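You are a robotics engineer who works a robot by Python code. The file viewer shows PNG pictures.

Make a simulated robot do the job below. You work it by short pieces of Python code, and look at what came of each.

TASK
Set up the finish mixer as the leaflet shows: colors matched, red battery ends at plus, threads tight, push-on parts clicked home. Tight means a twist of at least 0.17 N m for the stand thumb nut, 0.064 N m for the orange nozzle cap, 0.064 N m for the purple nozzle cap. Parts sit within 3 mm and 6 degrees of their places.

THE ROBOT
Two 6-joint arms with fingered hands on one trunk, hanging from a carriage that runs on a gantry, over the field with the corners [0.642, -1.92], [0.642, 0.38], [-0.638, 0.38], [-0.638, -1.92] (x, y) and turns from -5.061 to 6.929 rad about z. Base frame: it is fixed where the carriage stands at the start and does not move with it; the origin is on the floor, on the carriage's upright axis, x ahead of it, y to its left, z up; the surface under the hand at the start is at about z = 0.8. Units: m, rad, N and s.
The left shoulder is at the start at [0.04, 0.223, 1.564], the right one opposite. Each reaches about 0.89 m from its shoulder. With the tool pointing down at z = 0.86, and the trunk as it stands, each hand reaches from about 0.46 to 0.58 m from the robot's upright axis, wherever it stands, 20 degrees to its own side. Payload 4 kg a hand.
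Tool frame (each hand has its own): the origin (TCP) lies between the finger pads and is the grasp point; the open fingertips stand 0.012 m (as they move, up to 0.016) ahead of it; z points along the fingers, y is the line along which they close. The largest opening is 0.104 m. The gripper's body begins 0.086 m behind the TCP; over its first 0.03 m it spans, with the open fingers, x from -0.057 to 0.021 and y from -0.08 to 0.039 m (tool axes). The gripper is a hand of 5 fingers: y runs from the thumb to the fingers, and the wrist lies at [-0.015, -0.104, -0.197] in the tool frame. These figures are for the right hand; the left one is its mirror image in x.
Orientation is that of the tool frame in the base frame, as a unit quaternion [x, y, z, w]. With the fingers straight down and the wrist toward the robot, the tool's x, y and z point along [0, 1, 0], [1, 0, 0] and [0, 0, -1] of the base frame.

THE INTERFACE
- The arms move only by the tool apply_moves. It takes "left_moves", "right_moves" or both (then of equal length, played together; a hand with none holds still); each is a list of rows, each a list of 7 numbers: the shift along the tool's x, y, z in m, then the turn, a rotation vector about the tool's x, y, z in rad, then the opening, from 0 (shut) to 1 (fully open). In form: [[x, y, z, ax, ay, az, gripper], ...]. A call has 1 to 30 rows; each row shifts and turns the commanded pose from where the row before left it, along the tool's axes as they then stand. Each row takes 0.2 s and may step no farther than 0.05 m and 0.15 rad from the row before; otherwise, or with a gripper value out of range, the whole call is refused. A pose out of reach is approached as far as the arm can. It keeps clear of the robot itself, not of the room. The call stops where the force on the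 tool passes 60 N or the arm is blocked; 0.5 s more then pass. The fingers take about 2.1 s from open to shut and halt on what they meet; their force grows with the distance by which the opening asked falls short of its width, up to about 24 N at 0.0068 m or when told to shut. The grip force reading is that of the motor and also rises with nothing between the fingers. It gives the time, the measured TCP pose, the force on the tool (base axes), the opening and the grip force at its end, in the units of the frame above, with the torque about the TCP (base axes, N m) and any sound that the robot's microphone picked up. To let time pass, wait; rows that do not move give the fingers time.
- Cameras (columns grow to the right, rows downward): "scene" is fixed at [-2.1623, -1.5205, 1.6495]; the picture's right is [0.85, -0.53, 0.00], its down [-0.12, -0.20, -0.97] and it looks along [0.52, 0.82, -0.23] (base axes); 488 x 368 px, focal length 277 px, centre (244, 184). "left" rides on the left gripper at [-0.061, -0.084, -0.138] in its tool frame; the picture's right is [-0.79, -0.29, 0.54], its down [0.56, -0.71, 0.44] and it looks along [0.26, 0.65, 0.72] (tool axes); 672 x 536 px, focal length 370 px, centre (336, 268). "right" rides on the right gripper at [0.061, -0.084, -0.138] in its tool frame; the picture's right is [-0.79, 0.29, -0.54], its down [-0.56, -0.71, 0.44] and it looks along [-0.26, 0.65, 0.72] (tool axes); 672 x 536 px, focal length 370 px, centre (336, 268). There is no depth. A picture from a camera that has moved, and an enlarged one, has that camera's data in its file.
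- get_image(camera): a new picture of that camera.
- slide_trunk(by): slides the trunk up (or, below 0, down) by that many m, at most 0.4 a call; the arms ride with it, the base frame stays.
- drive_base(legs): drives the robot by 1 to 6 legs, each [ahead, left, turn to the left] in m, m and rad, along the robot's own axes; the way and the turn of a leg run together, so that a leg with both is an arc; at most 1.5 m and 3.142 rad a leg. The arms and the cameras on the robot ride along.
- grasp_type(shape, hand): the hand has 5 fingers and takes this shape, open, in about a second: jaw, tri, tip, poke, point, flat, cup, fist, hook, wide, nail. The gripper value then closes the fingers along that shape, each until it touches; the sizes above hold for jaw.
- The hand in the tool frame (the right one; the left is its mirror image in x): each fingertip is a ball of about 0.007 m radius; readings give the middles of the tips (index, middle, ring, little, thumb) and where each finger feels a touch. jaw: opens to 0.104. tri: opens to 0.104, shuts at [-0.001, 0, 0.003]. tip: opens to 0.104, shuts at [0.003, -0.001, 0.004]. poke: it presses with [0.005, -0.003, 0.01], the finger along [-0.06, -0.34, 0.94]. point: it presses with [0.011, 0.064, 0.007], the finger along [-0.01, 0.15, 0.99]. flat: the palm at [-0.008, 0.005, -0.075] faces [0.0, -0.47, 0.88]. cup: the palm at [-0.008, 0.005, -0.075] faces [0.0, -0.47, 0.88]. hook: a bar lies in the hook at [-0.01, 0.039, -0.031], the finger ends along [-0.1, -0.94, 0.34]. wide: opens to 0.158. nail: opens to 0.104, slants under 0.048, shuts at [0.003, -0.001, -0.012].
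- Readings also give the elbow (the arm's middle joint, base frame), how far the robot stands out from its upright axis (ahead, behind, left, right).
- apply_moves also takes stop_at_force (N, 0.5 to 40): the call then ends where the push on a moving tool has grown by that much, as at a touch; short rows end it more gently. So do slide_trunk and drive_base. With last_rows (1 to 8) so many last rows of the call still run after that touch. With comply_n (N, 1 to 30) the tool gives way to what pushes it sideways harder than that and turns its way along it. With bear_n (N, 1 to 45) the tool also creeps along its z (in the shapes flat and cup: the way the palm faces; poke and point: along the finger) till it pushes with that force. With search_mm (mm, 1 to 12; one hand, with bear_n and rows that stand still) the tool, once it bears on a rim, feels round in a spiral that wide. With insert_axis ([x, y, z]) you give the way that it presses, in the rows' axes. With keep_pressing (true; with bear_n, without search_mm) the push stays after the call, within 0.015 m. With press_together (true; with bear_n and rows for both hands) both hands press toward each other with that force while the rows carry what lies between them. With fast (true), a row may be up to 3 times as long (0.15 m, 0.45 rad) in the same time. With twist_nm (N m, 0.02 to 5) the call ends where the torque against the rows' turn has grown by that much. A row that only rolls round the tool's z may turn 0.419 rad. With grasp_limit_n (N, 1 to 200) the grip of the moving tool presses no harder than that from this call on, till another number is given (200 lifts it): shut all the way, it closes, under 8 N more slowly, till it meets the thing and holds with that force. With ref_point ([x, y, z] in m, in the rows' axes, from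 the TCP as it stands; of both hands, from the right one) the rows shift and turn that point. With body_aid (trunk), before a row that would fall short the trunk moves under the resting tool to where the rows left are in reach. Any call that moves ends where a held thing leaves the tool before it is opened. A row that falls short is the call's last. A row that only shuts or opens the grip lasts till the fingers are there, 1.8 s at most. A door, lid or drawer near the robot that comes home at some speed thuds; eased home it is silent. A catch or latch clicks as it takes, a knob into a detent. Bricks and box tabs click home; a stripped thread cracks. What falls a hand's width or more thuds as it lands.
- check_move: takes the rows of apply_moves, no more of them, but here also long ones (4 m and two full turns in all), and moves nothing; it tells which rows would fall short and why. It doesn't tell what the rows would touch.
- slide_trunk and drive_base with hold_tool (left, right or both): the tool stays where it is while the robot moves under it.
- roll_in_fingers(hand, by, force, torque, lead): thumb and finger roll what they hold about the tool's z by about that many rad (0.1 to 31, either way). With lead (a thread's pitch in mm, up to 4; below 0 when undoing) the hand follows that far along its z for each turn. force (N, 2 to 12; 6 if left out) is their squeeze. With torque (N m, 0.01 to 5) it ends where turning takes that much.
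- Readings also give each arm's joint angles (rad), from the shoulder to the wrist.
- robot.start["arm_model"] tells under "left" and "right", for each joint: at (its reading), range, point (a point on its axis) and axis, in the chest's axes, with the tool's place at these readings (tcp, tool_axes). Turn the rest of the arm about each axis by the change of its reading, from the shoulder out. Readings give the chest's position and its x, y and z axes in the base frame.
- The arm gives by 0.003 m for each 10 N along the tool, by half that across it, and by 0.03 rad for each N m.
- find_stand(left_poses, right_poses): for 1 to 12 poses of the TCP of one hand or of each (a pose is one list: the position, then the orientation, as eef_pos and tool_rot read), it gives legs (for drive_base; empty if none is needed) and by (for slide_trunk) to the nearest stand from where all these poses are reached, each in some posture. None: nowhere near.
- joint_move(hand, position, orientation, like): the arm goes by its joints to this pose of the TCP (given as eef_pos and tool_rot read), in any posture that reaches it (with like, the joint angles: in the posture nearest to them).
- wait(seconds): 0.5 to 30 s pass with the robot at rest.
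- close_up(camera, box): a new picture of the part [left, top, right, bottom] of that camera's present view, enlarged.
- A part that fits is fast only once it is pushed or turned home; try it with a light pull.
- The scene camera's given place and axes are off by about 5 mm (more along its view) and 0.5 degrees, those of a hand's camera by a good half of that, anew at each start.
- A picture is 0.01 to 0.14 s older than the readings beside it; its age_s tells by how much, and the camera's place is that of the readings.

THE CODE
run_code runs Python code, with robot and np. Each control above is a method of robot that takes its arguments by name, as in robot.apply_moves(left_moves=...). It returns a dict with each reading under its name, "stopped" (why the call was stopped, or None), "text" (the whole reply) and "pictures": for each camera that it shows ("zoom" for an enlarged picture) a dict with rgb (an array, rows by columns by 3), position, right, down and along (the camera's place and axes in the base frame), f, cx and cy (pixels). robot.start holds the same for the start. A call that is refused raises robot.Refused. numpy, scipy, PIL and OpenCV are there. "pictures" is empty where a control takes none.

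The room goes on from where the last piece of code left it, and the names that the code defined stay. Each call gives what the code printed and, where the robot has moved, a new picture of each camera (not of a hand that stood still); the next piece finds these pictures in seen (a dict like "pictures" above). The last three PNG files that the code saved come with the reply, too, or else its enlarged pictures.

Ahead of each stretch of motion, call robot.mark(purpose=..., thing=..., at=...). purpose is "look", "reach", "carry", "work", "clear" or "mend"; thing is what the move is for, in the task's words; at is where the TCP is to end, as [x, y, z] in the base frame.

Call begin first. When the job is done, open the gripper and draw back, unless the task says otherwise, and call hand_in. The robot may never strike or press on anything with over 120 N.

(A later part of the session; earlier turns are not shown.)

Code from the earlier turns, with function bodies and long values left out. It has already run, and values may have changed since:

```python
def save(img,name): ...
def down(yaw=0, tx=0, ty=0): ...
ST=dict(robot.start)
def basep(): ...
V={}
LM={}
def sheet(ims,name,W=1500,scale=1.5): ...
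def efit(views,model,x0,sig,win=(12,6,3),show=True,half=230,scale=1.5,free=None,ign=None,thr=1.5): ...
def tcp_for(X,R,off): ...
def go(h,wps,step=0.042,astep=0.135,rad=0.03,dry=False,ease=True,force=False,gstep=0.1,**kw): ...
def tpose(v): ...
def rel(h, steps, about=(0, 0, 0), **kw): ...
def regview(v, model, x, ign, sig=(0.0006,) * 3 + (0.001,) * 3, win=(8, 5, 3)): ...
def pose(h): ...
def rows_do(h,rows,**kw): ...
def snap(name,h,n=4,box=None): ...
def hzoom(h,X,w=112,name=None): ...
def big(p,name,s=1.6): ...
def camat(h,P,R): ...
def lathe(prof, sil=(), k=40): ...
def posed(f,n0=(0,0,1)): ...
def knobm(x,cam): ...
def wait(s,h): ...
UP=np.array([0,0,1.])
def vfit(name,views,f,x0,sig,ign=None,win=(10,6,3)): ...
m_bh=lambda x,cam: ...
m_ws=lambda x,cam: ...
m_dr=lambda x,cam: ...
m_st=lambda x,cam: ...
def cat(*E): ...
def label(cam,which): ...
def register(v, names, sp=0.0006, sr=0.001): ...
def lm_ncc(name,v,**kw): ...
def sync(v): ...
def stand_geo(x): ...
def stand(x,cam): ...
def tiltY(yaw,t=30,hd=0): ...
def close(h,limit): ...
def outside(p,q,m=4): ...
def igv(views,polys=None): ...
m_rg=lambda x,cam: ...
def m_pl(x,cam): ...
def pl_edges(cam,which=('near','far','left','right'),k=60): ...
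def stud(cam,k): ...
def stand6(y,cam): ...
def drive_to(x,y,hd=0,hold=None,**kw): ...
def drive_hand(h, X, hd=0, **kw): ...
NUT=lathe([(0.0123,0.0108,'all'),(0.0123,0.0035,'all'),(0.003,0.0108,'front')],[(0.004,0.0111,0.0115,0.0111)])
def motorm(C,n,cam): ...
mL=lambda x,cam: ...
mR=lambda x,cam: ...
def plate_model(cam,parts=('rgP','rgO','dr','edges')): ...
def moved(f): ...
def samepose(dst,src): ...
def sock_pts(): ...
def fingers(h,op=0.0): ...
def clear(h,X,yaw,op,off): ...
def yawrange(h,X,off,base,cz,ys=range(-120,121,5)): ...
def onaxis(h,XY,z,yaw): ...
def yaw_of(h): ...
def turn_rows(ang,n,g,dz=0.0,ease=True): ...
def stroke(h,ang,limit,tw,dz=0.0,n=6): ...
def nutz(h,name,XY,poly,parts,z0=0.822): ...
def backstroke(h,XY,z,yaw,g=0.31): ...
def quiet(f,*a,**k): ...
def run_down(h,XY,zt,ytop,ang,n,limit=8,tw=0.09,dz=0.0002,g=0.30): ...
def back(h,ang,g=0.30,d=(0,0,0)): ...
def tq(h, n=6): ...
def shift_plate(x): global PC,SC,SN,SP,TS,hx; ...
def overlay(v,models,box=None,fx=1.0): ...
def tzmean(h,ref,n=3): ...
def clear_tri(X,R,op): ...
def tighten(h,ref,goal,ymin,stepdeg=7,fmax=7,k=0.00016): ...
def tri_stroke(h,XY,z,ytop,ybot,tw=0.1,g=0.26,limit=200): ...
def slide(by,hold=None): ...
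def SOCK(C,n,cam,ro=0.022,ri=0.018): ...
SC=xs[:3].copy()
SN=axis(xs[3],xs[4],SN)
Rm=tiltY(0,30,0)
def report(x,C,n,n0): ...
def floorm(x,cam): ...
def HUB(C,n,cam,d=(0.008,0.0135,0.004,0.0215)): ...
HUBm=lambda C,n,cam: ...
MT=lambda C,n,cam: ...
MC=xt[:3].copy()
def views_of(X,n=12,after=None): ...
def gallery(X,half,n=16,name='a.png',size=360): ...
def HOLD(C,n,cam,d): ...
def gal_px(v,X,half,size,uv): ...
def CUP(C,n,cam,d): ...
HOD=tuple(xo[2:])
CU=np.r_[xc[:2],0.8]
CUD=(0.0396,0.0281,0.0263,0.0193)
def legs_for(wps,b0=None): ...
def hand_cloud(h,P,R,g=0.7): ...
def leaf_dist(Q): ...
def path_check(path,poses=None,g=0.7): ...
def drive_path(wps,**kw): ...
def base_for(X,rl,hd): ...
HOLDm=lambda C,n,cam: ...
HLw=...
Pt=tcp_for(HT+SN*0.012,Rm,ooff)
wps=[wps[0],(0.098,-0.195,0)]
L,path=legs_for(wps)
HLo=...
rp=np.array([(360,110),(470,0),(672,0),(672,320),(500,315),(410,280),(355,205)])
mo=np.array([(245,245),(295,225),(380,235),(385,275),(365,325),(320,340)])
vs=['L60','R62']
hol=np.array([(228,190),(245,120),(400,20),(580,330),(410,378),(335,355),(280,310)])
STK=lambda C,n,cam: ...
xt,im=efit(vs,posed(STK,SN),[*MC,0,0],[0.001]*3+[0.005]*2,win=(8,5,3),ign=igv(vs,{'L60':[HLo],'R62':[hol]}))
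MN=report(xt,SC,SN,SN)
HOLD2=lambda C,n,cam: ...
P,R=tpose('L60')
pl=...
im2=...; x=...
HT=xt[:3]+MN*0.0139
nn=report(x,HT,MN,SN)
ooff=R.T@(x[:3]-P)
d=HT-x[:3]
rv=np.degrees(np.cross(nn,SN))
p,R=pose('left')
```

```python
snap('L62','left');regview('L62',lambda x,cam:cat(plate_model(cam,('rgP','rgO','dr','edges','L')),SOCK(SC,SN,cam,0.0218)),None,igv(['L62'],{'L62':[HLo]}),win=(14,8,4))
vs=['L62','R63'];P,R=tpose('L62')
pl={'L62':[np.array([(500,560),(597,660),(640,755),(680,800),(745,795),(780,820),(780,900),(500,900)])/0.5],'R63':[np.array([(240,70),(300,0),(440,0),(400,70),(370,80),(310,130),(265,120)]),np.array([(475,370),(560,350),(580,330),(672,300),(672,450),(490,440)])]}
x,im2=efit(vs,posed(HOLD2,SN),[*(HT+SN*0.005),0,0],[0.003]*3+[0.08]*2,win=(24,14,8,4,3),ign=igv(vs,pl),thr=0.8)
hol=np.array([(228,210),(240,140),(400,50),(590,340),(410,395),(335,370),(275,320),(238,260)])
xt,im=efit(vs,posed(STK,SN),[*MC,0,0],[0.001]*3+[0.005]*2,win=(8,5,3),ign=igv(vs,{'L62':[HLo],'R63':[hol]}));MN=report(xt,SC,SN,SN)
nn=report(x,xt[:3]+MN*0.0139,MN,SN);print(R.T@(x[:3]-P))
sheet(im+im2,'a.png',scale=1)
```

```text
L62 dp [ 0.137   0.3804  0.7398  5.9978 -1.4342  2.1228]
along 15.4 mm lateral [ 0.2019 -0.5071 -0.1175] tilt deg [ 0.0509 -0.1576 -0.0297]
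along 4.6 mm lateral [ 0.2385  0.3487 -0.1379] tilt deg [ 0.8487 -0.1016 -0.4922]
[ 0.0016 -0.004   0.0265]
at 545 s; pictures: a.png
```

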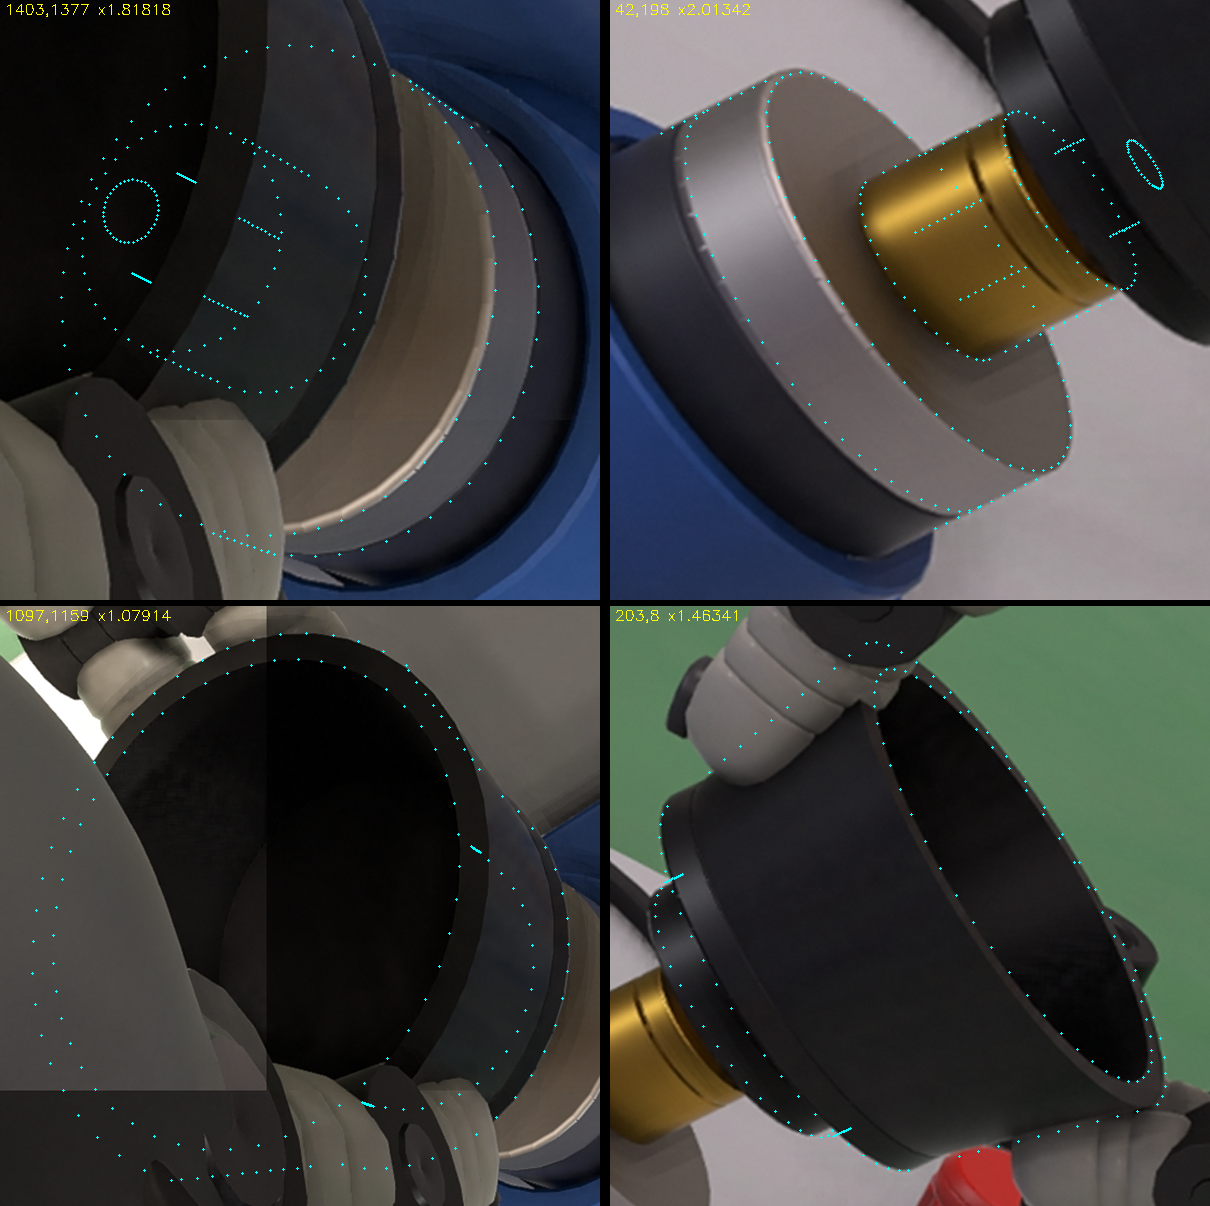

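```python
r=rows_do('left',[[0,0,0,0,0,0,0.0]]*2,grasp_limit_n=20)
r=rel('left',[(-SN*0.007,0)],step=0.001,ease=False,stop_at_force=10)
hzoom('right',HT+SN*0.012,84,'R64');samepose('R64','R61');hzoom('left',HT+SN*0.012,200,'L63');sheet([V['R64']['rgb'],V['L63']['rgb']],'a.png',scale=1)
```

```text
left t 545.8 pos [0.5164 0.0976 0.8997] ypr [-0.2 29.4 -0.2] F [1.9, 0.7, 2.2] T [-0.02, 0.0, 0.03] gap 0.0366 gf 19.8
  | left_mean force: [2.16, -0.09, 2.07]
  | left_touch: [[-0.0061, 0.0199, 0.0035], [0.0093, 0.0205, 0.0032], -, -, [0.0001, -0.0282, 0.0032]]
  | right_mean force: [-0.21, -0.1, -0.32]
  | left joints allow a turn about the tool's z of: [1.571, -1.745]
left t 547.6 pos [0.5145 0.0978 0.8969] ypr [-0.2 29.4 -0.2] F [4.7, -0.9, 6.7] T [-0.03, 0.03, -0.01] gap 0.0366 gf 20.5
  | left_touch: [[-0.0064, 0.0196, 0.0019], [0.0096, 0.0216, 0.0031], -, -, [0.0, -0.0277, 0.0032]]
  | left joints allow a turn about the tool's z of: [1.571, -1.92]
  | heard: snap
at 548 s; pictures: scene, left, a.png
```

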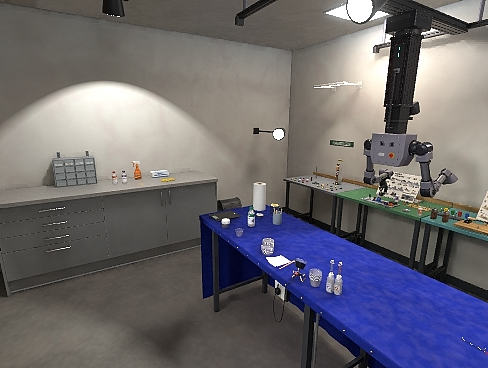

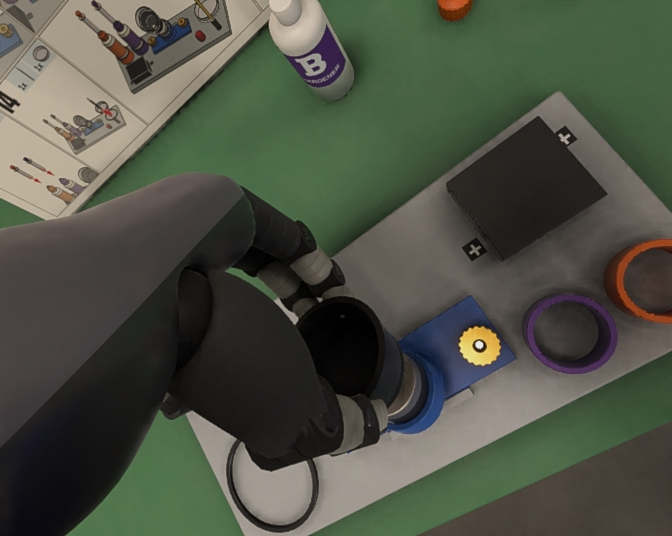

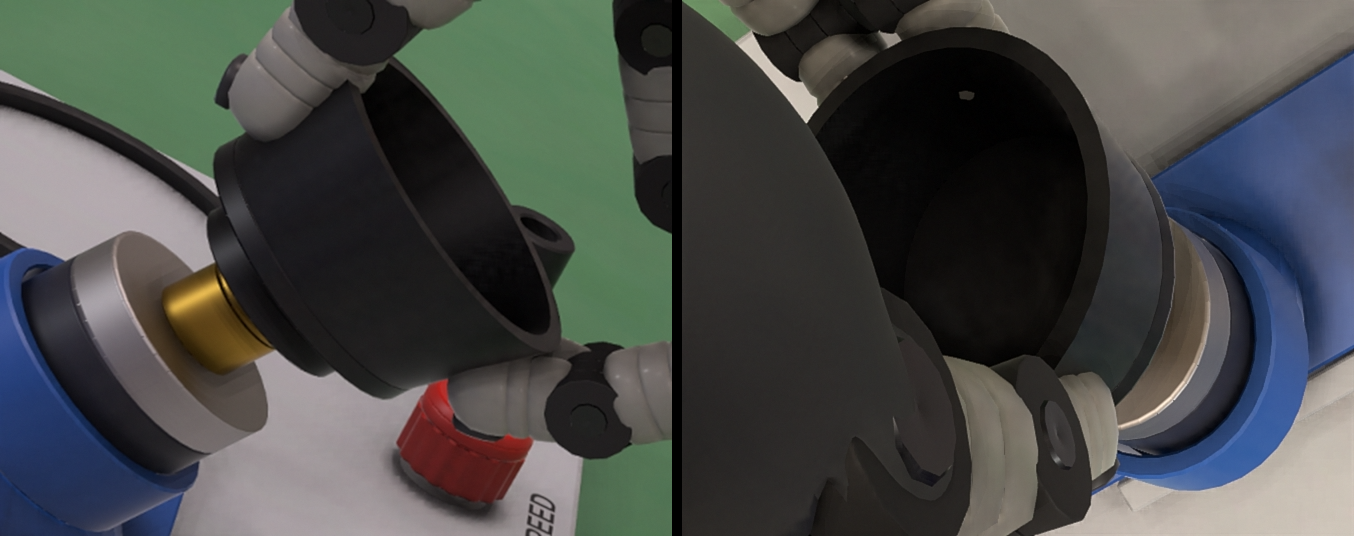

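```python
p,R=pose('left')
robot.mark(purpose='clear',thing='cup holder',at=list(p+SN*0.045))
rows_do('left',[[0,0,-0.0015,0,0,0,0.0],[0,0,0,0,0,0,0.76]]);print(ST['left_fingertips'])
assert ST['left_finger_gap']>0.07
p,R=pose('left');b,cz=basep()
go('left',[(p+SN*0.045+R@[0,-0.003,0],R,0.76),(np.array([b[0]+0.45,b[1]+0.31,0.955]),down(0),0.72)],rad=0.012)
hzoom('right',SC+SN*0.02,168,'R65');hzoom('right',HT+SN*0.012,84,'R66');snap('L64','left')
Pg=tcp_for(CU+[0,0,0.0346],down(0),[0.001,-0.001,0.0037])
robot.mark(purpose='reach',thing='clear cup',at=list(Pg))
drive_hand('left',Pg)
go('left',[(Pg+[0,0,0.026],down(0),0.70)])
snap('L65','left');big(V['L65'],'a.png',0.5);sheet([V['R65']['rgb'],V['R66']['rgb']],'b.png',scale=1);big(V['L64'],'c.png',0.5);print(ST['left_fingertips'])
```

```text
left t 549.5 pos [0.5108 0.0978 0.8952] ypr [-0.2 29.5 -0.2] F [-0.2, 1.2, -0.4] T [0.04, -0.01, 0.02] gap 0.0786 gf 0.0
  | left joints allow a turn about the tool's z of: [1.571, -1.745]
[[-0.0099, 0.0454, 0.0035], [0.0097, 0.0469, 0.0046], [0.0259, -0.0077, -0.0565], [0.0419, -0.009, -0.063], [-0.0001, -0.0477, 0.0032]]
left t 551.4 pos [0.5499 0.117  0.955 ] ypr [ 0.   0.  -0.1] F [0.2, -0.6, -0.7] T [0.0, 0.01, 0.02] gap 0.0757 gf 0.1
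  | left joints allow a turn about the tool's z of: [1.92, -2.094]
base [ 0.233  -0.0809 -0.0008] 1.4274 None L [0.6841 0.23   0.9556] R [ 0.7022 -0.2021  1.0307]
left t 554.3 pos [0.6826 0.2295 0.8642] ypr [ 0.1  0.1 -0.1] F [-0.1, 0.1, 0.3] T [-0.01, -0.01, -0.01] gap 0.0736 gf 0.0
  | left joints allow a turn about the tool's z of: [2.967, -2.967]
[[-0.0102, 0.0442, 0.0042], [0.0097, 0.0445, 0.0051], [0.0259, -0.0077, -0.0565], [0.0425, -0.0104, -0.0617], [0.0005, -0.0455, 0.0036]]
at 554 s; pictures: scene, right, left, a.png, b.png, c.png
```

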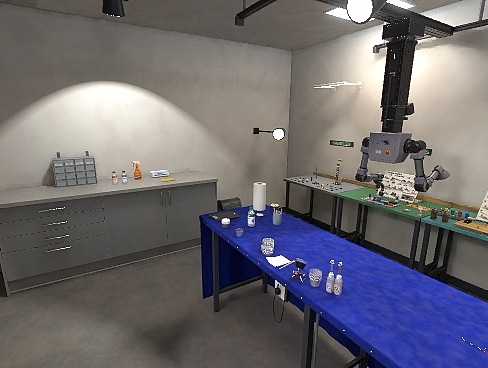

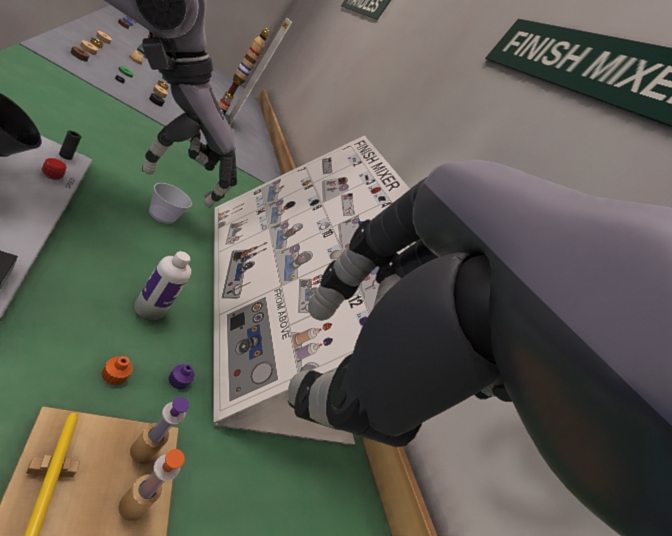

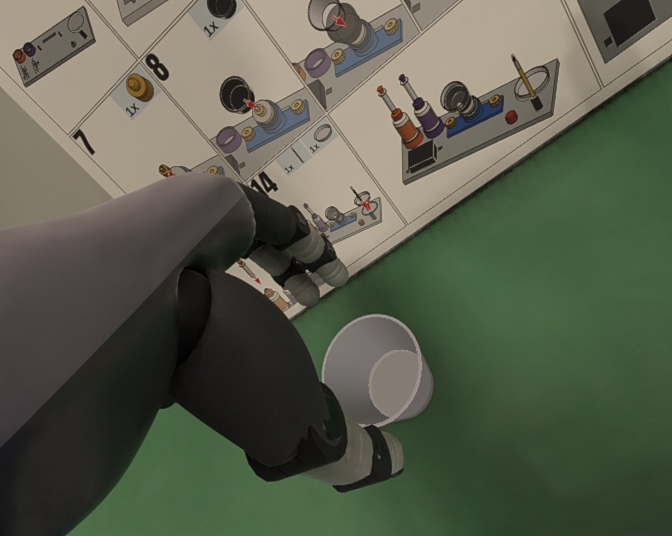

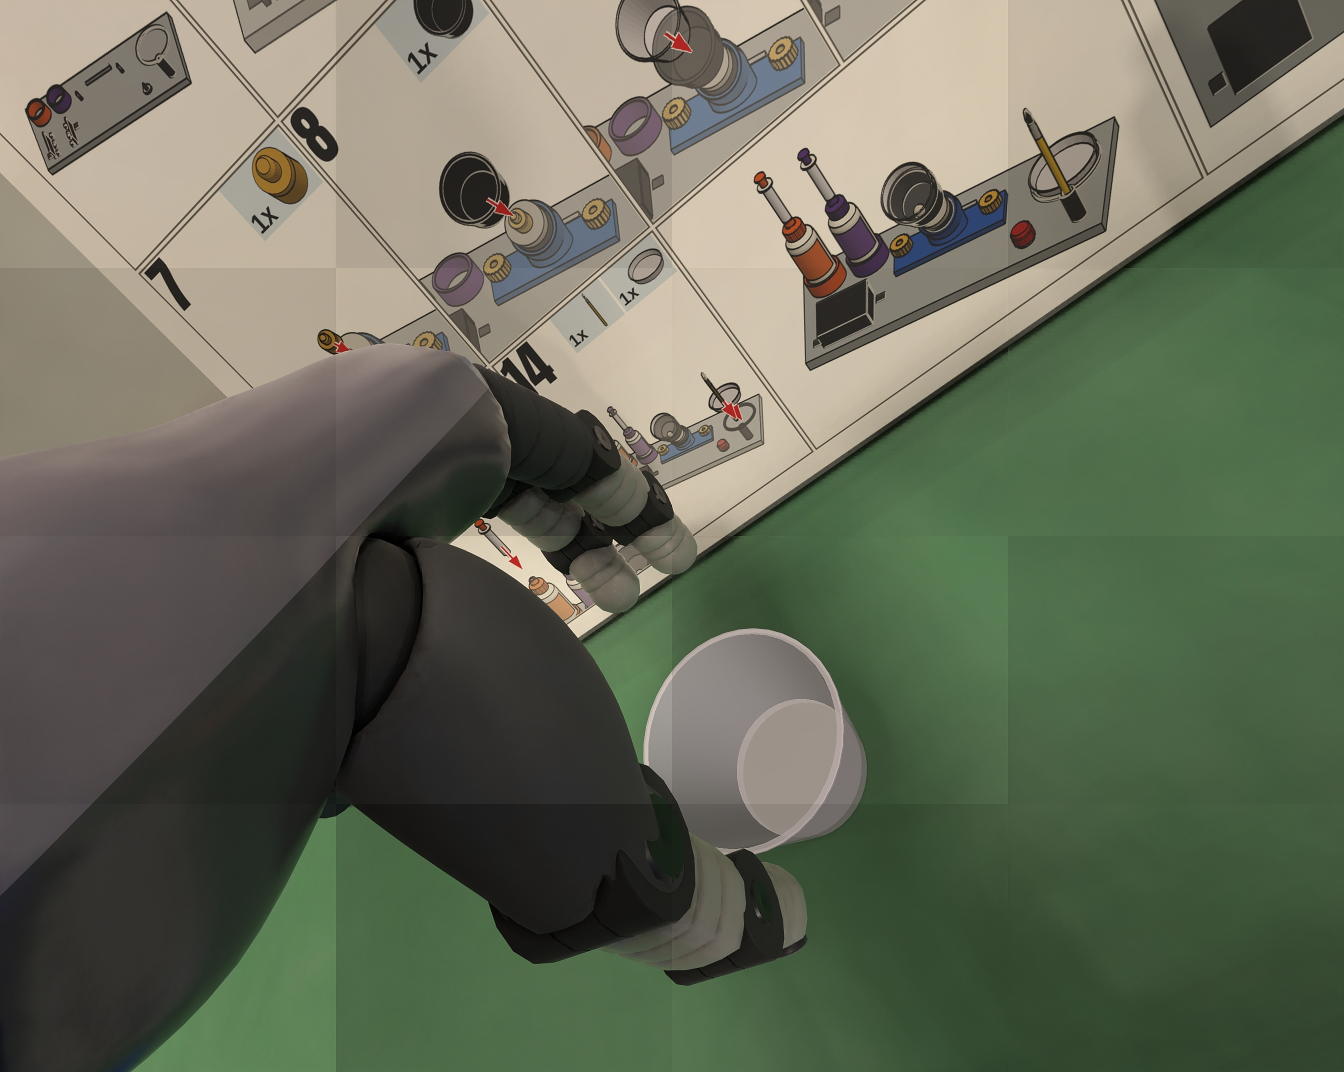

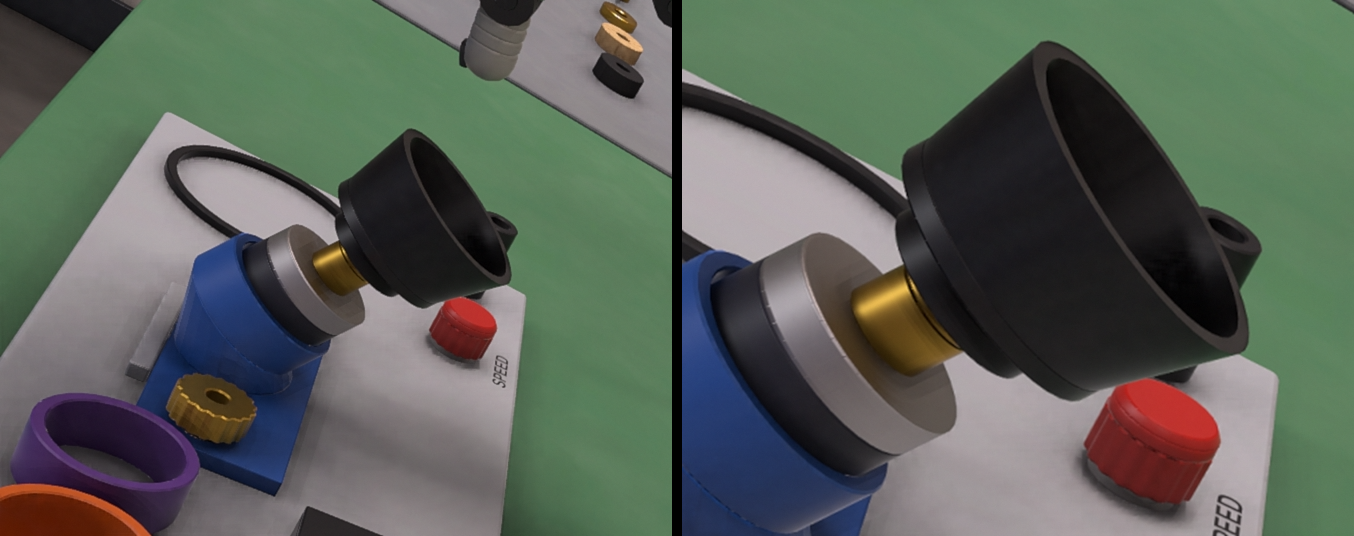

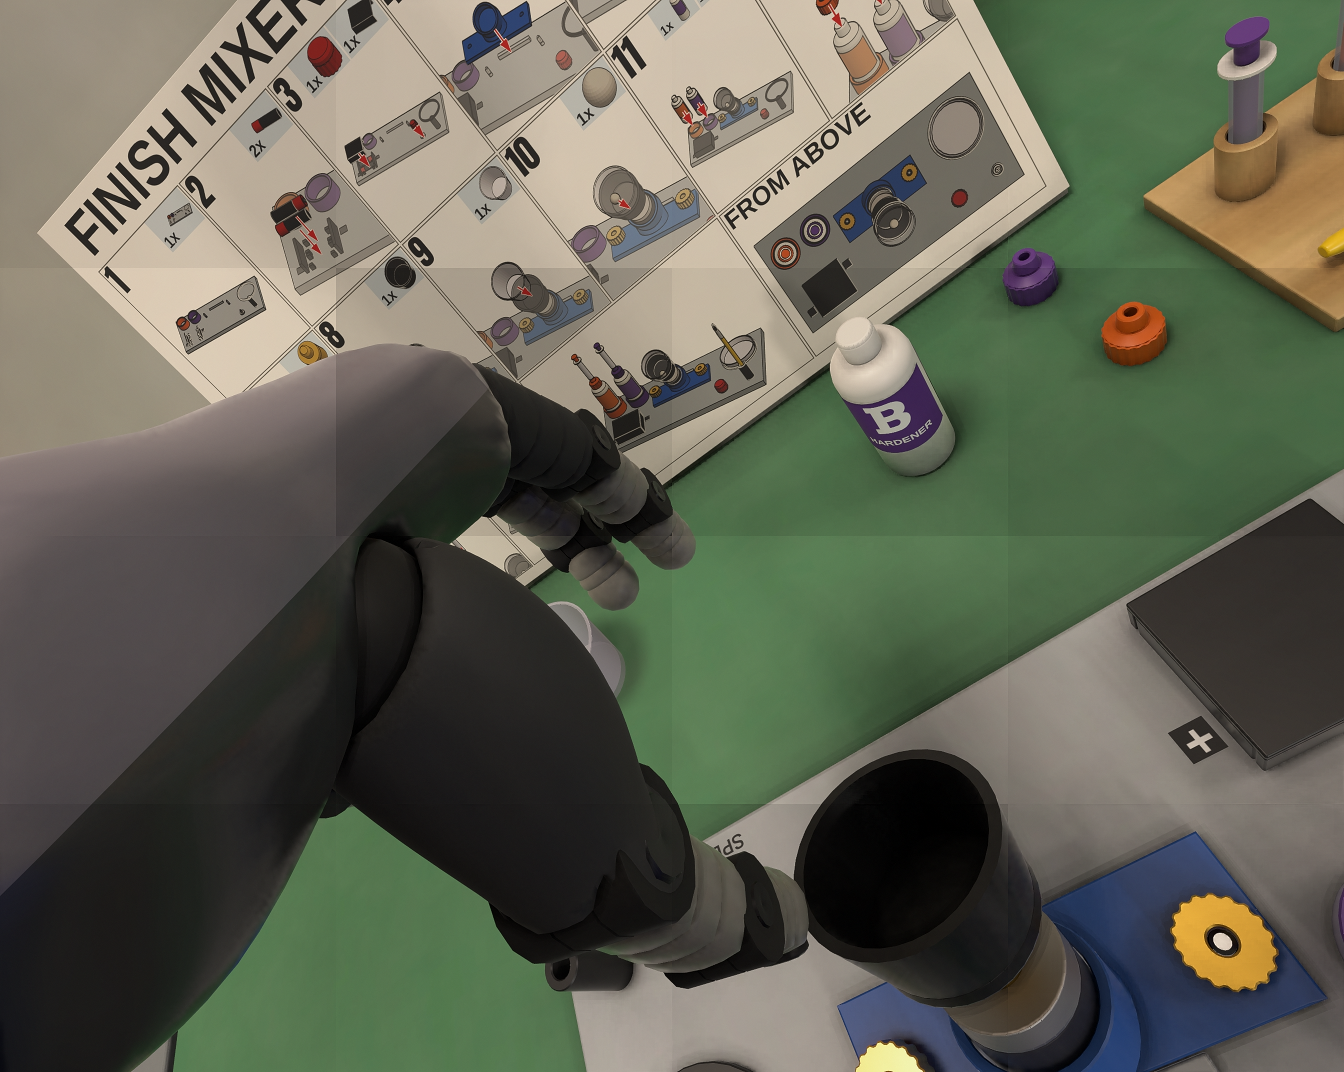

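```python
snap('R67','right')
samepose('R65','R61');samepose('R66','R61')
hp2=np.array([(790,870),(850,770),(920,745),(990,790),(1045,900),(1110,1000),(1140,1072),(950,1072),(870,970)])/0.5
regview('L64',lambda x,cam:cat(plate_model(cam,('edges','L')),NUT(np.r_[LM['studR'][:2],0.8198],UP,cam)),None,igv(['L64'],{'L64':[HLw,hp2]}),win=(14,8,4))
xo2,im=efit(['L64','R66'],posed(HOLDm,SN),[*(HT+SN*0.002),0,0],[0.002]*3+[0.02]*2,win=(12,6,3),ign=igv(['L64','R66'],{'L64':[HLw]}),thr=0.8);HN=report(xo2,SC,SN,SN)
RIM=xo2[:3]+HN*HOD[0];print('rim',RIM)
xf,imf=efit(['L58'],lambda x,cam:lathe([(x[0],x[1],'back')],k=60)(np.array([0.8655,0.408,0.8003]),UP,cam),[0.010,0.019],[0.003,0.003],win=(14,8,4),thr=0.3);print('floor',xf)
CUPm=lambda C,n,cam:lathe([(CUD[0]-0.0003,CUD[1],'back'),(CUD[0],CUD[2],'all'),(0.0003,CUD[3],'front')],[(0.003,0.0199,0.037,0.0272)],k=50)(C,n,cam)
x1,im2=efit(['L65'],lambda x,cam:CUPm(np.asarray(x),UP,cam),CU,[0.003,0.003,0.0005],win=(14,8,4,3),ign=igv(['L65'],{'L65':[HLw]}),thr=0.8);print(x1)
sheet(im+imf+im2,'a.png',scale=0.6)
Pg=tcp_for(x1+[0,0,0.0340],down(0),[0.001,-0.0012,0.0037])
go('left',[(Pg+[0,0,0.014],down(0),0.68),(Pg,down(0),0.65)],step=0.009,rad=0.004,stop_at_force=3)
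close('left',6)
coff=np.array([0.001,-0.0015,0.0377])
Pt=tcp_for(RIM+SN*0.004,Rm,coff)
robot.mark(purpose='carry',thing='clear cup',at=list(tcp_for(RIM-SN*0.025,Rm,coff)))
b,cz=basep()
go('left',[(Pg+[0,0,0.05],down(0),0.0),(np.array([b[0]+0.45,b[1]+0.30,Pt[2]+0.022]),Rm,0.0)],rad=0.02)
hzoom('left',pose('left')[0]+pose('left')[1]@[0,0,0.015],200,'L66');save(V['L66']['rgb'],'b.png');print(ST['left_fingertips'],Pt)
```

```text
L64 dp [-0.1031  0.6376  0.9123  2.4229  3.1333  4.361 ]
along 30.9 mm lateral [ 0.8872  0.4852 -0.5101] tilt deg [ 1.1627  0.509  -0.6688]
rim [0.5161 0.1015 0.9065]
floor [0.0109 0.0198]
[0.6812 0.23   0.8005]
left t 555.7 pos [0.682  0.2294 0.8386] ypr [ 0.1  0.1 -0. ] F [-0.2, 0.1, -1.0] T [0.02, 0.02, 0.0] gap 0.0693 gf 0.0
  | left joints allow a turn about the tool's z of: [2.967, -2.967]
left t 557.8 pos [0.6817 0.2297 0.839 ] ypr [ 0.1  0.2 -0.1] F [0.5, 0.3, 0.6] T [0.02, -0.01, -0.01] gap 0.0441 gf 5.5
  | left_mean force: [-0.03, 0.03, -0.13]
  | left_touch: [[-0.0075, 0.0244, 0.0028], [0.0084, 0.0229, 0.003], -, -, [-0.0012, -0.0255, 0.0028]]
  | right_mean force: [0.07, 0.13, 0.15]
  | left joints allow a turn about the tool's z of: [2.967, -2.967]
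  tips [-0.0085, 0.0285, 0.0037] [0.0102, 0.0285, 0.0034] [-0.0001, -0.0317, 0.0033]
left t 559.9 pos [0.6835 0.2193 0.9637] ypr [-0.  29.8  0.1] F [0.1, -0.6, 0.4] T [0.01, 0.01, -0.01] gap 0.0442 gf 5.6
  | left_touch: [[-0.0068, 0.0243, 0.0032], [0.0081, 0.0225, 0.0027], -, -, [-0.0008, -0.0254, 0.0019]]
  | left joints allow a turn about the tool's z of: [1.222, -1.571]
[[-0.0085, 0.0285, 0.0037], [0.0102, 0.0285, 0.0034], [0.0267, -0.0049, -0.0655], [0.0428, -0.0071, -0.07], [-0.0001, -0.0317, 0.0033]] [0.5383 0.1005 0.9419]
at 560 s; pictures: scene, left, a.png, b.png
```

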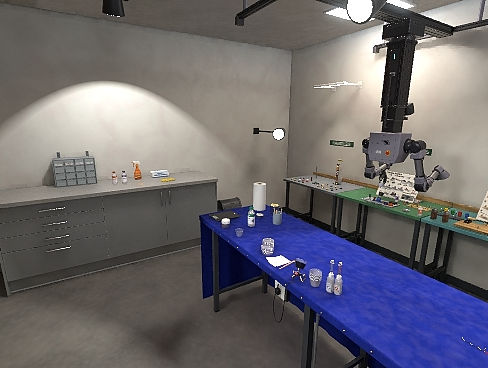

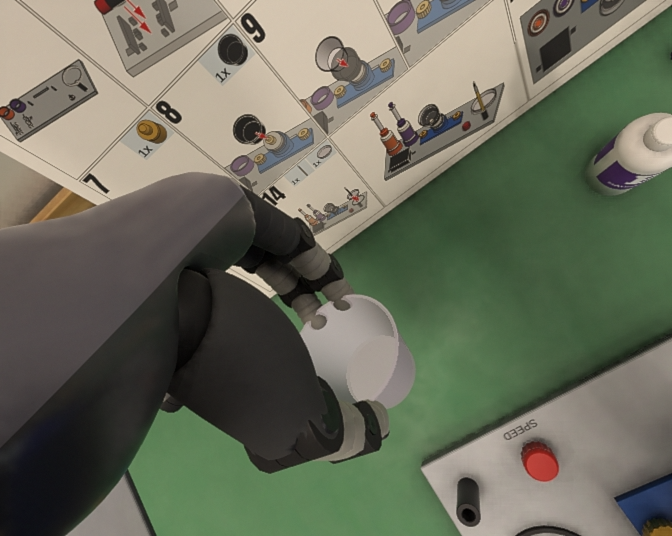

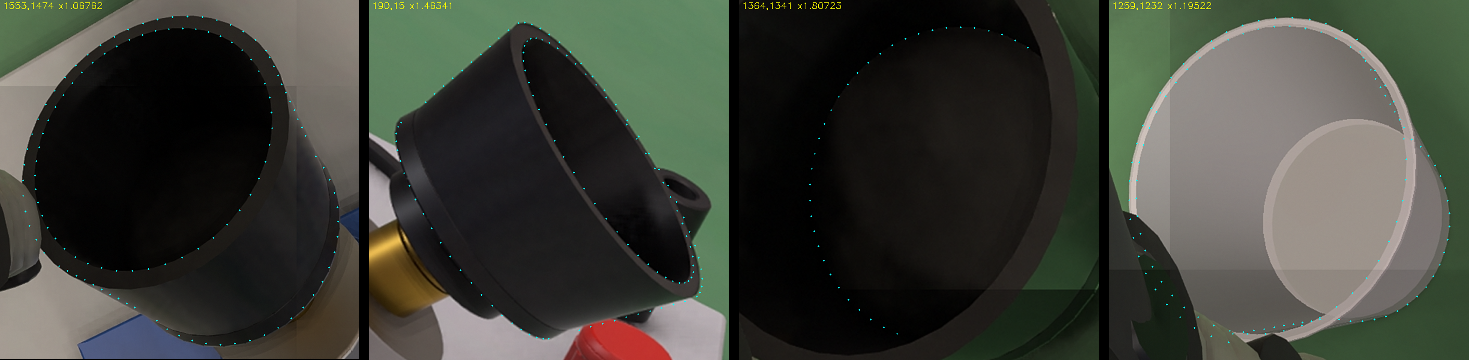

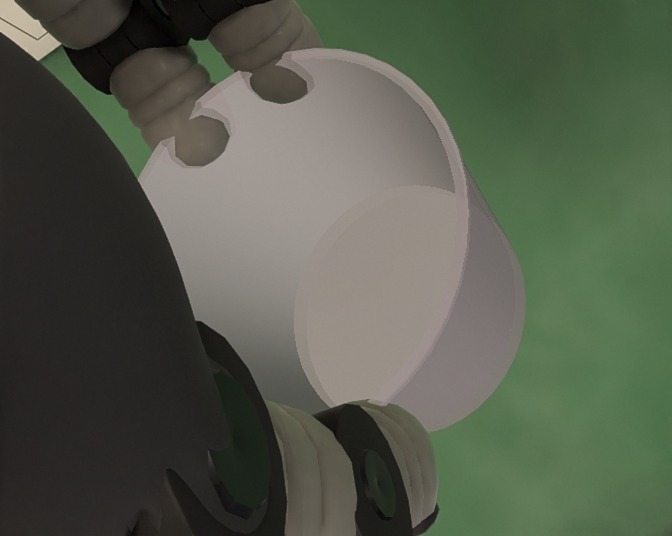

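```python
drive_hand('left',Pt+SN*0.025)
go('left',[(Pt+SN*0.012,Rm,0.0),(Pt,Rm,0.0)],step=0.015,rad=0.005)
snap('L67','left');hzoom('right',SC+SN*0.035,168,'R68');hzoom('right',RIM+SN*0.008,100,'R69')
big(V['L67'],'a.png',0.5);sheet([V['R68']['rgb'],V['R69']['rgb']],'b.png',scale=1)
```

```text
base [ 0.1017 -0.2005 -0.0009] 1.4272 None L [0.5509 0.0998 0.9638] R [ 0.5694 -0.3215  1.0302]
left t 562.5 pos [0.5379 0.1006 0.9416] ypr [ 0.  29.8  0.2] F [-1.5, -0.1, 0.9] T [-0.03, -0.01, -0.02] gap 0.044 gf 5.4
  | left_touch: [[-0.0069, 0.0241, 0.0024], [0.0081, 0.0232, 0.0024], -, -, [-0.0012, -0.0254, 0.0015]]
  | left joints allow a turn about the tool's z of: [1.222, -1.571]
at 562 s; pictures: scene, right, left, a.png, b.png
```

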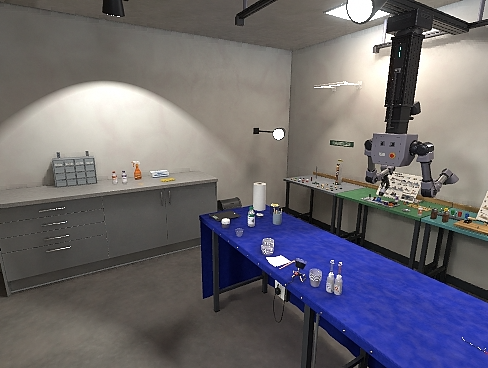

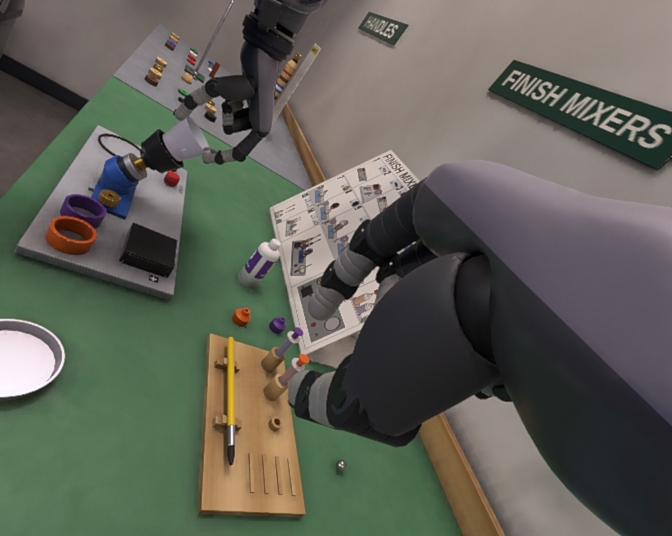

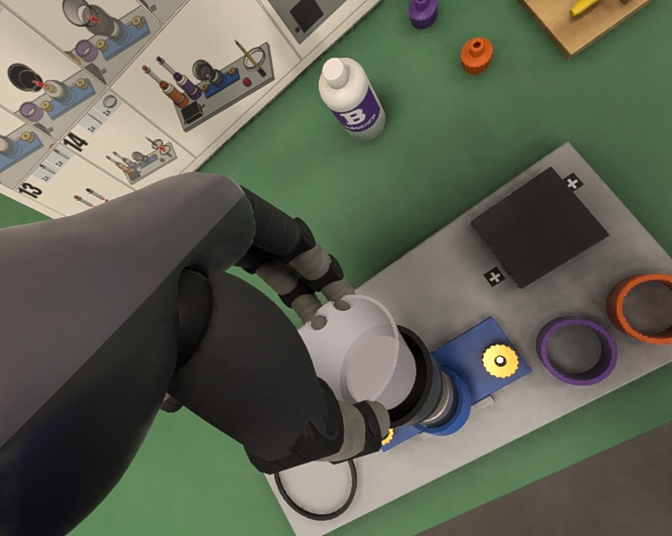

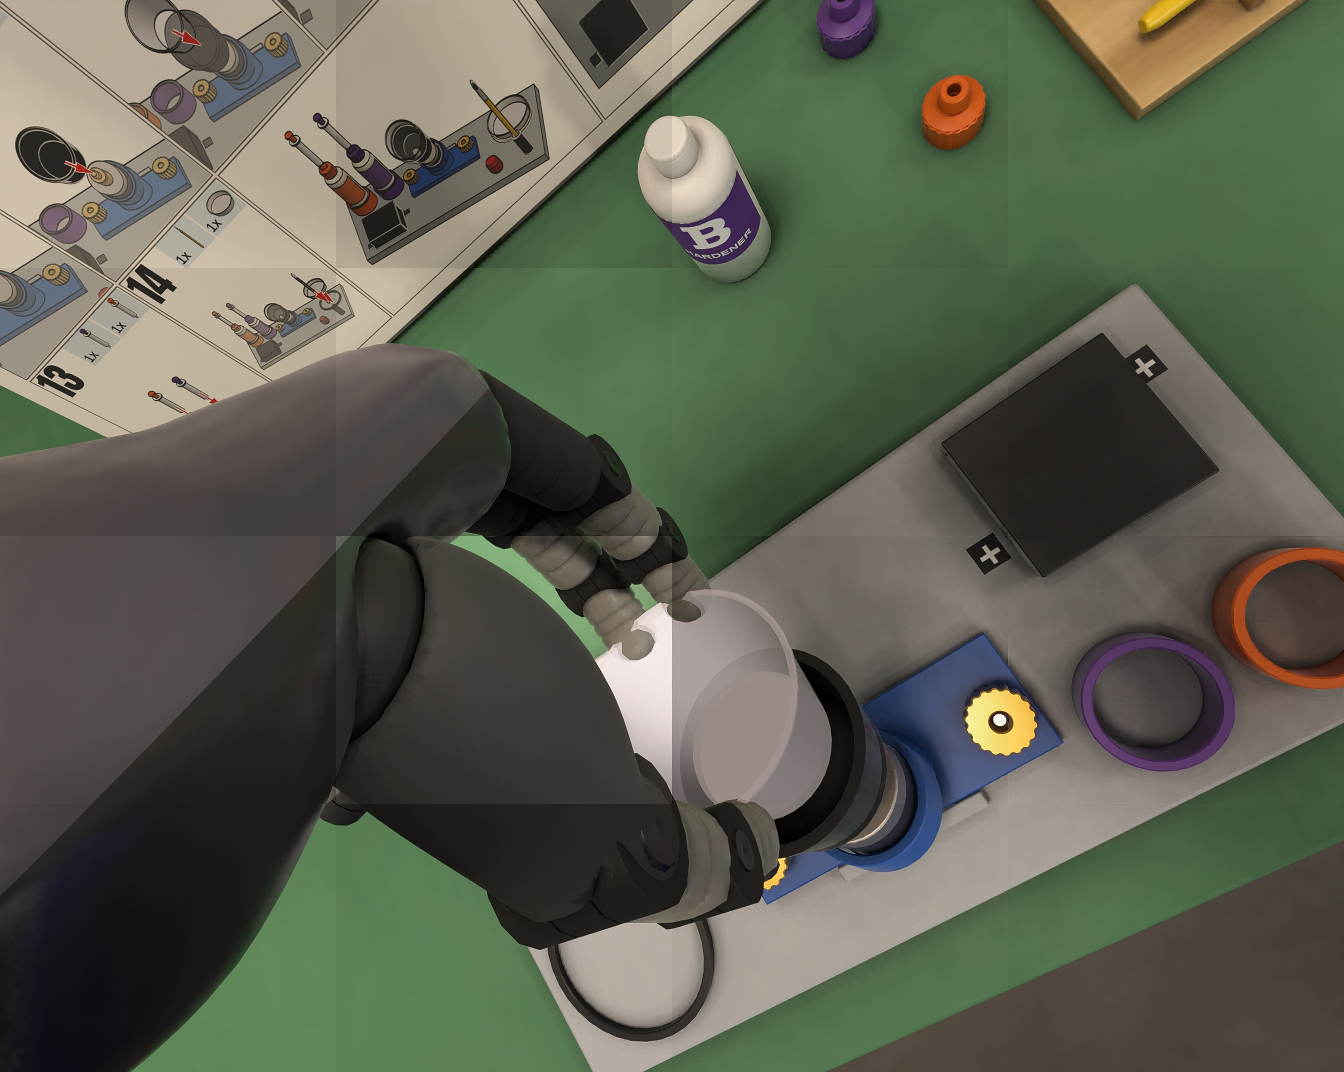

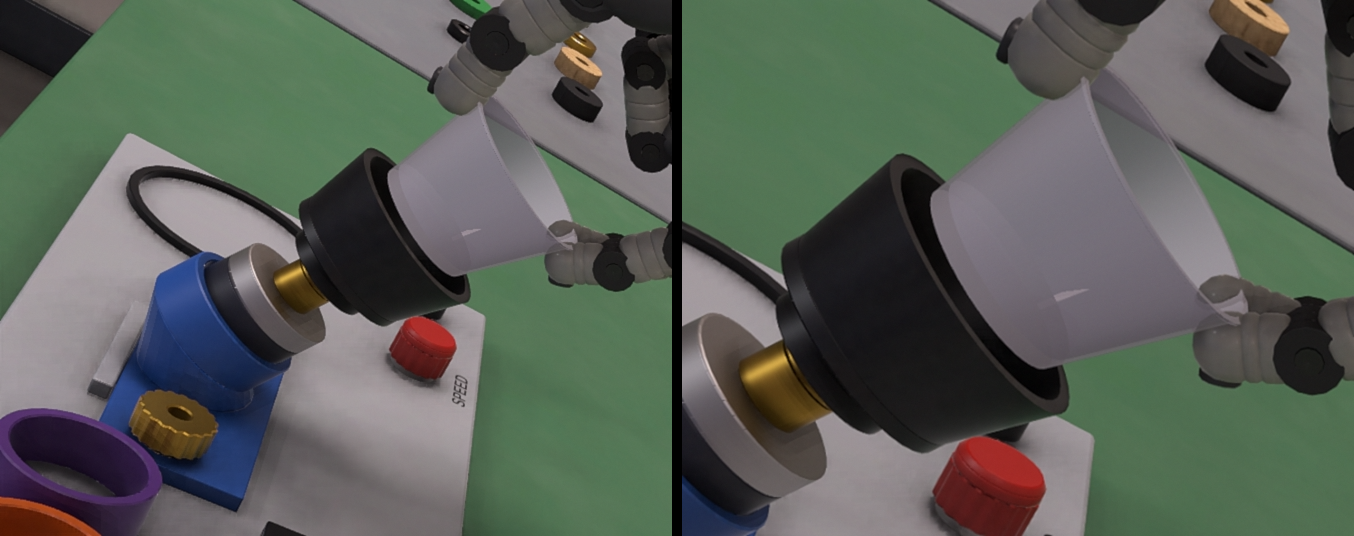

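```python
HLc=np.array([(0,440),(380,335),(480,360),(610,430),(710,585),(770,610),(835,740),(800,810),(780,830),(780,900),(670,935),(540,955),(320,830),(130,1072),(0,1072)])/0.5
regview('L67',lambda x,cam:cat(plate_model(cam,('rgP','rgO','dr','edges','L'))),None,igv(['L67'],{'L67':[HLc]}),win=(14,8,4))
rp=np.array([(205,255),(295,230),(300,195),(370,145),(440,60),(672,0),(672,300),(470,305),(385,328),(325,340),(275,365)])
regview('R68',lambda x,cam:cat(plate_model(cam,('rgP','dr','edges')),SOCK(SC,SN,cam,0.0218)),None,igv(['R68'],{'R68':[rp]}),win=(10,6,3));samepose('R69','R68')
vs=['L67','R69'];cp=np.array([(246,205),(270,175),(405,70),(565,300),(540,330),(370,372),(320,345),(262,260)])
xo2,im=efit(vs,posed(HOLDm,SN),[*(RIM-SN*HOD[0]),0,0],[0.002]*3+[0.02]*2,win=(12,6,3),ign=igv(vs,{'L67':[HLc],'R69':[cp]}),thr=0.8);HN=report(xo2,SC,SN,SN);RIM=xo2[:3]+HN*HOD[0]
P,R=tpose('L67')
pl={'L67':[np.array([(500,560),(597,660),(640,755),(680,800),(745,795),(780,820),(780,900),(500,900)])/0.5,np.array([(610,620),(700,585),(705,620),(640,665)])/0.5],'R69':[np.array([(310,50),(360,0),(480,0),(420,70),(400,80),(370,100),(325,85)]),np.array([(510,340),(520,280),(560,270),(672,290),(672,400),(520,390)])]}
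x,im2=efit(vs,posed(CUPm,SN),[*(P+R@coff),0,0],[0.003]*3+[0.08]*2,win=(20,12,6,3),ign=igv(vs,pl),thr=0.8)
nn=report(x,RIM,HN,SN);print(R.T@(x[:3]-P))
sheet(im+im2,'a.png',scale=1)
```

```text
L67 dp [-0.7217 -0.6062 -0.0481  8.2267 -0.5193  0.1705]
R68 dp [ 1.4972  1.5258 -0.6906 -0.4804 -1.2066  4.0561]
along 31.2 mm lateral [ 0.6628 -0.2217 -0.3824] tilt deg [ 1.0145  0.1356 -0.5842]
along 2.2 mm lateral [ 0.5208 -0.3253 -0.2915] tilt deg [-1.8106  1.5791  1.0038]
[ 0.     -0.0003  0.0383]
at 562 s; pictures: a.png
```

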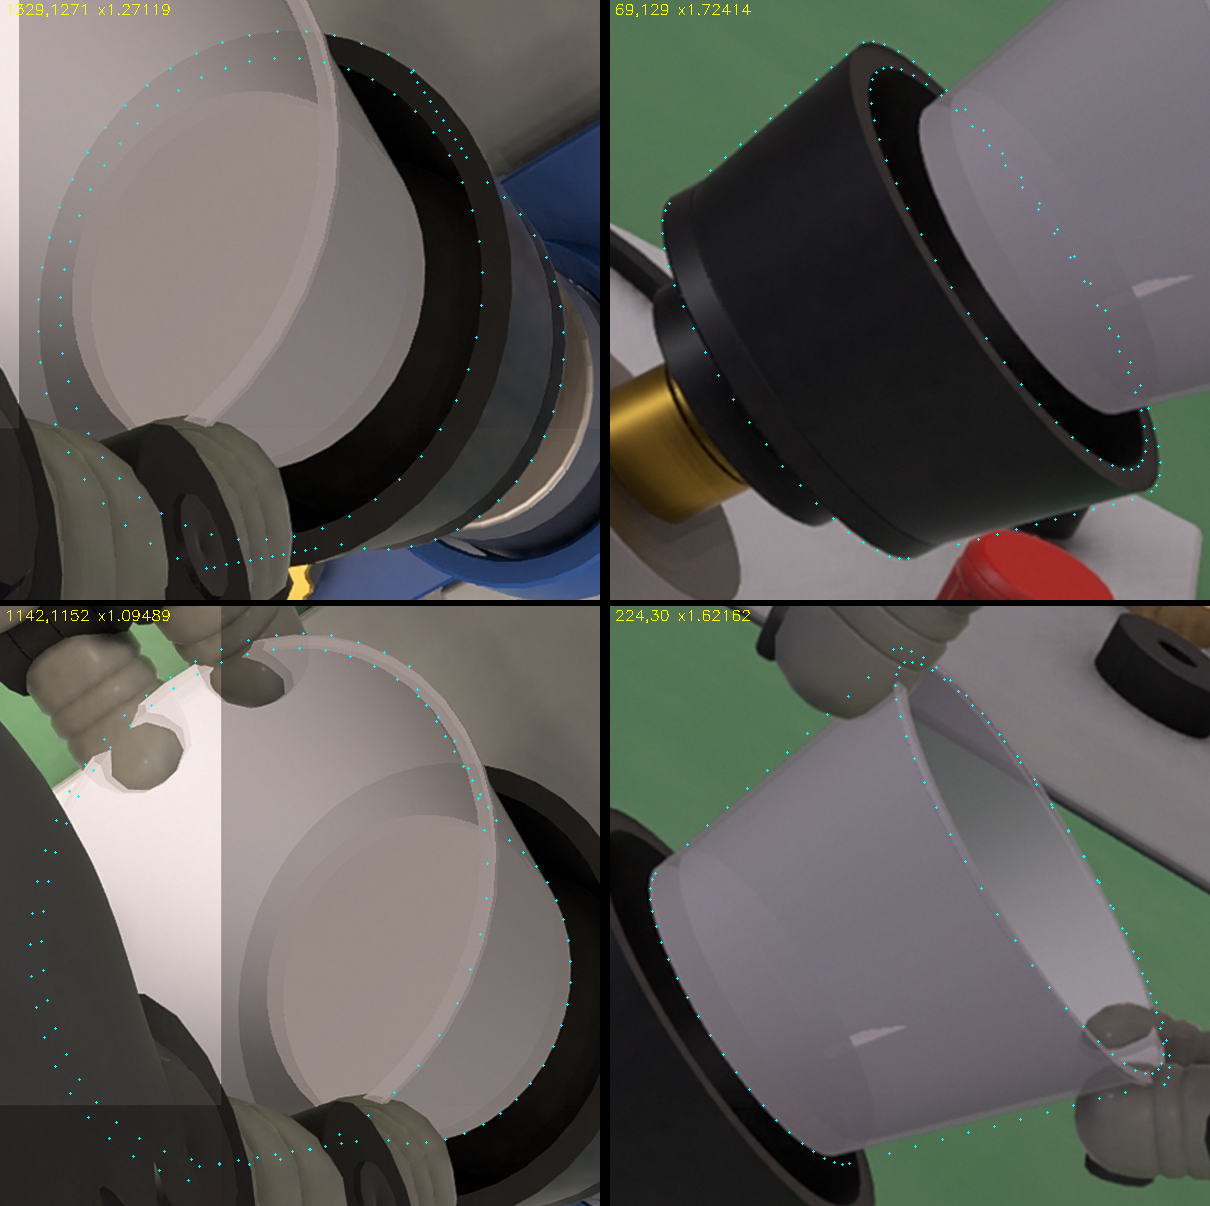

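```python
coff=R.T@(x[:3]-P);sync('L67');d=RIM-x[:3];rv=np.degrees(np.cross(nn,SN))
robot.mark(purpose='carry',thing='clear cup',at=list(P+d-SN*0.024))
r=rel('left',[(d-SN*0.002,rv),(d-SN*0.018,rv)],about=coff,step=0.005,ease=False,rad=0.001,stop_at_force=3)
if not r['stopped']: r=rel('left',[(-SN*0.009,0)],step=0.0012,ease=False,stop_at_force=2.5)
p,R=pose('left');print('depth',(RIM-(p+R@coff))@SN)
hzoom('right',RIM,100,'R70');samepose('R70','R68');hzoom('left',RIM,200,'L68');sheet([V['R70']['rgb'],V['L68']['rgb']],'a.png',scale=1)
```

```text
left t 564.0 pos [0.5275 0.1016 0.924 ] ypr [ 0.  31.5 -0.6] F [-0.3, -0.2, -0.1] T [0.01, 0.02, -0.01] gap 0.044 gf 6.0
  | left_touch: [[-0.007, 0.0241, 0.0038], [0.0081, 0.0234, 0.0025], -, -, [-0.0023, -0.0262, 0.0022]]
  | left joints allow a turn about the tool's z of: [1.396, -1.571]
left t 566.3 pos [0.525  0.1019 0.9177] ypr [-0.1 31.5 -0.9] F [0.2, -0.8, 0.5] T [-0.04, 0.02, 0.0] gap 0.044 gf 5.8
  STOPPED: stopped in row 8 (left hand): the force on the tool changed by as much as was asked; the commanded pose now lies on the row's line, as far along as the tool got
  | left_touch: [[-0.0072, 0.0232, 0.0031], [0.0079, 0.0228, 0.0031], -, -, [-0.0001, -0.0263, 0.0017]]
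  | left joints allow a turn about the tool's z of: [1.396, -1.745]
  | stopped in row 8 (left hand): the force on the tool changed by as much as was asked; the commanded pose now lies on the row's line, as far along as the tool got
depth 0.024523750634637815
at 566 s; pictures: scene, left, a.png
```

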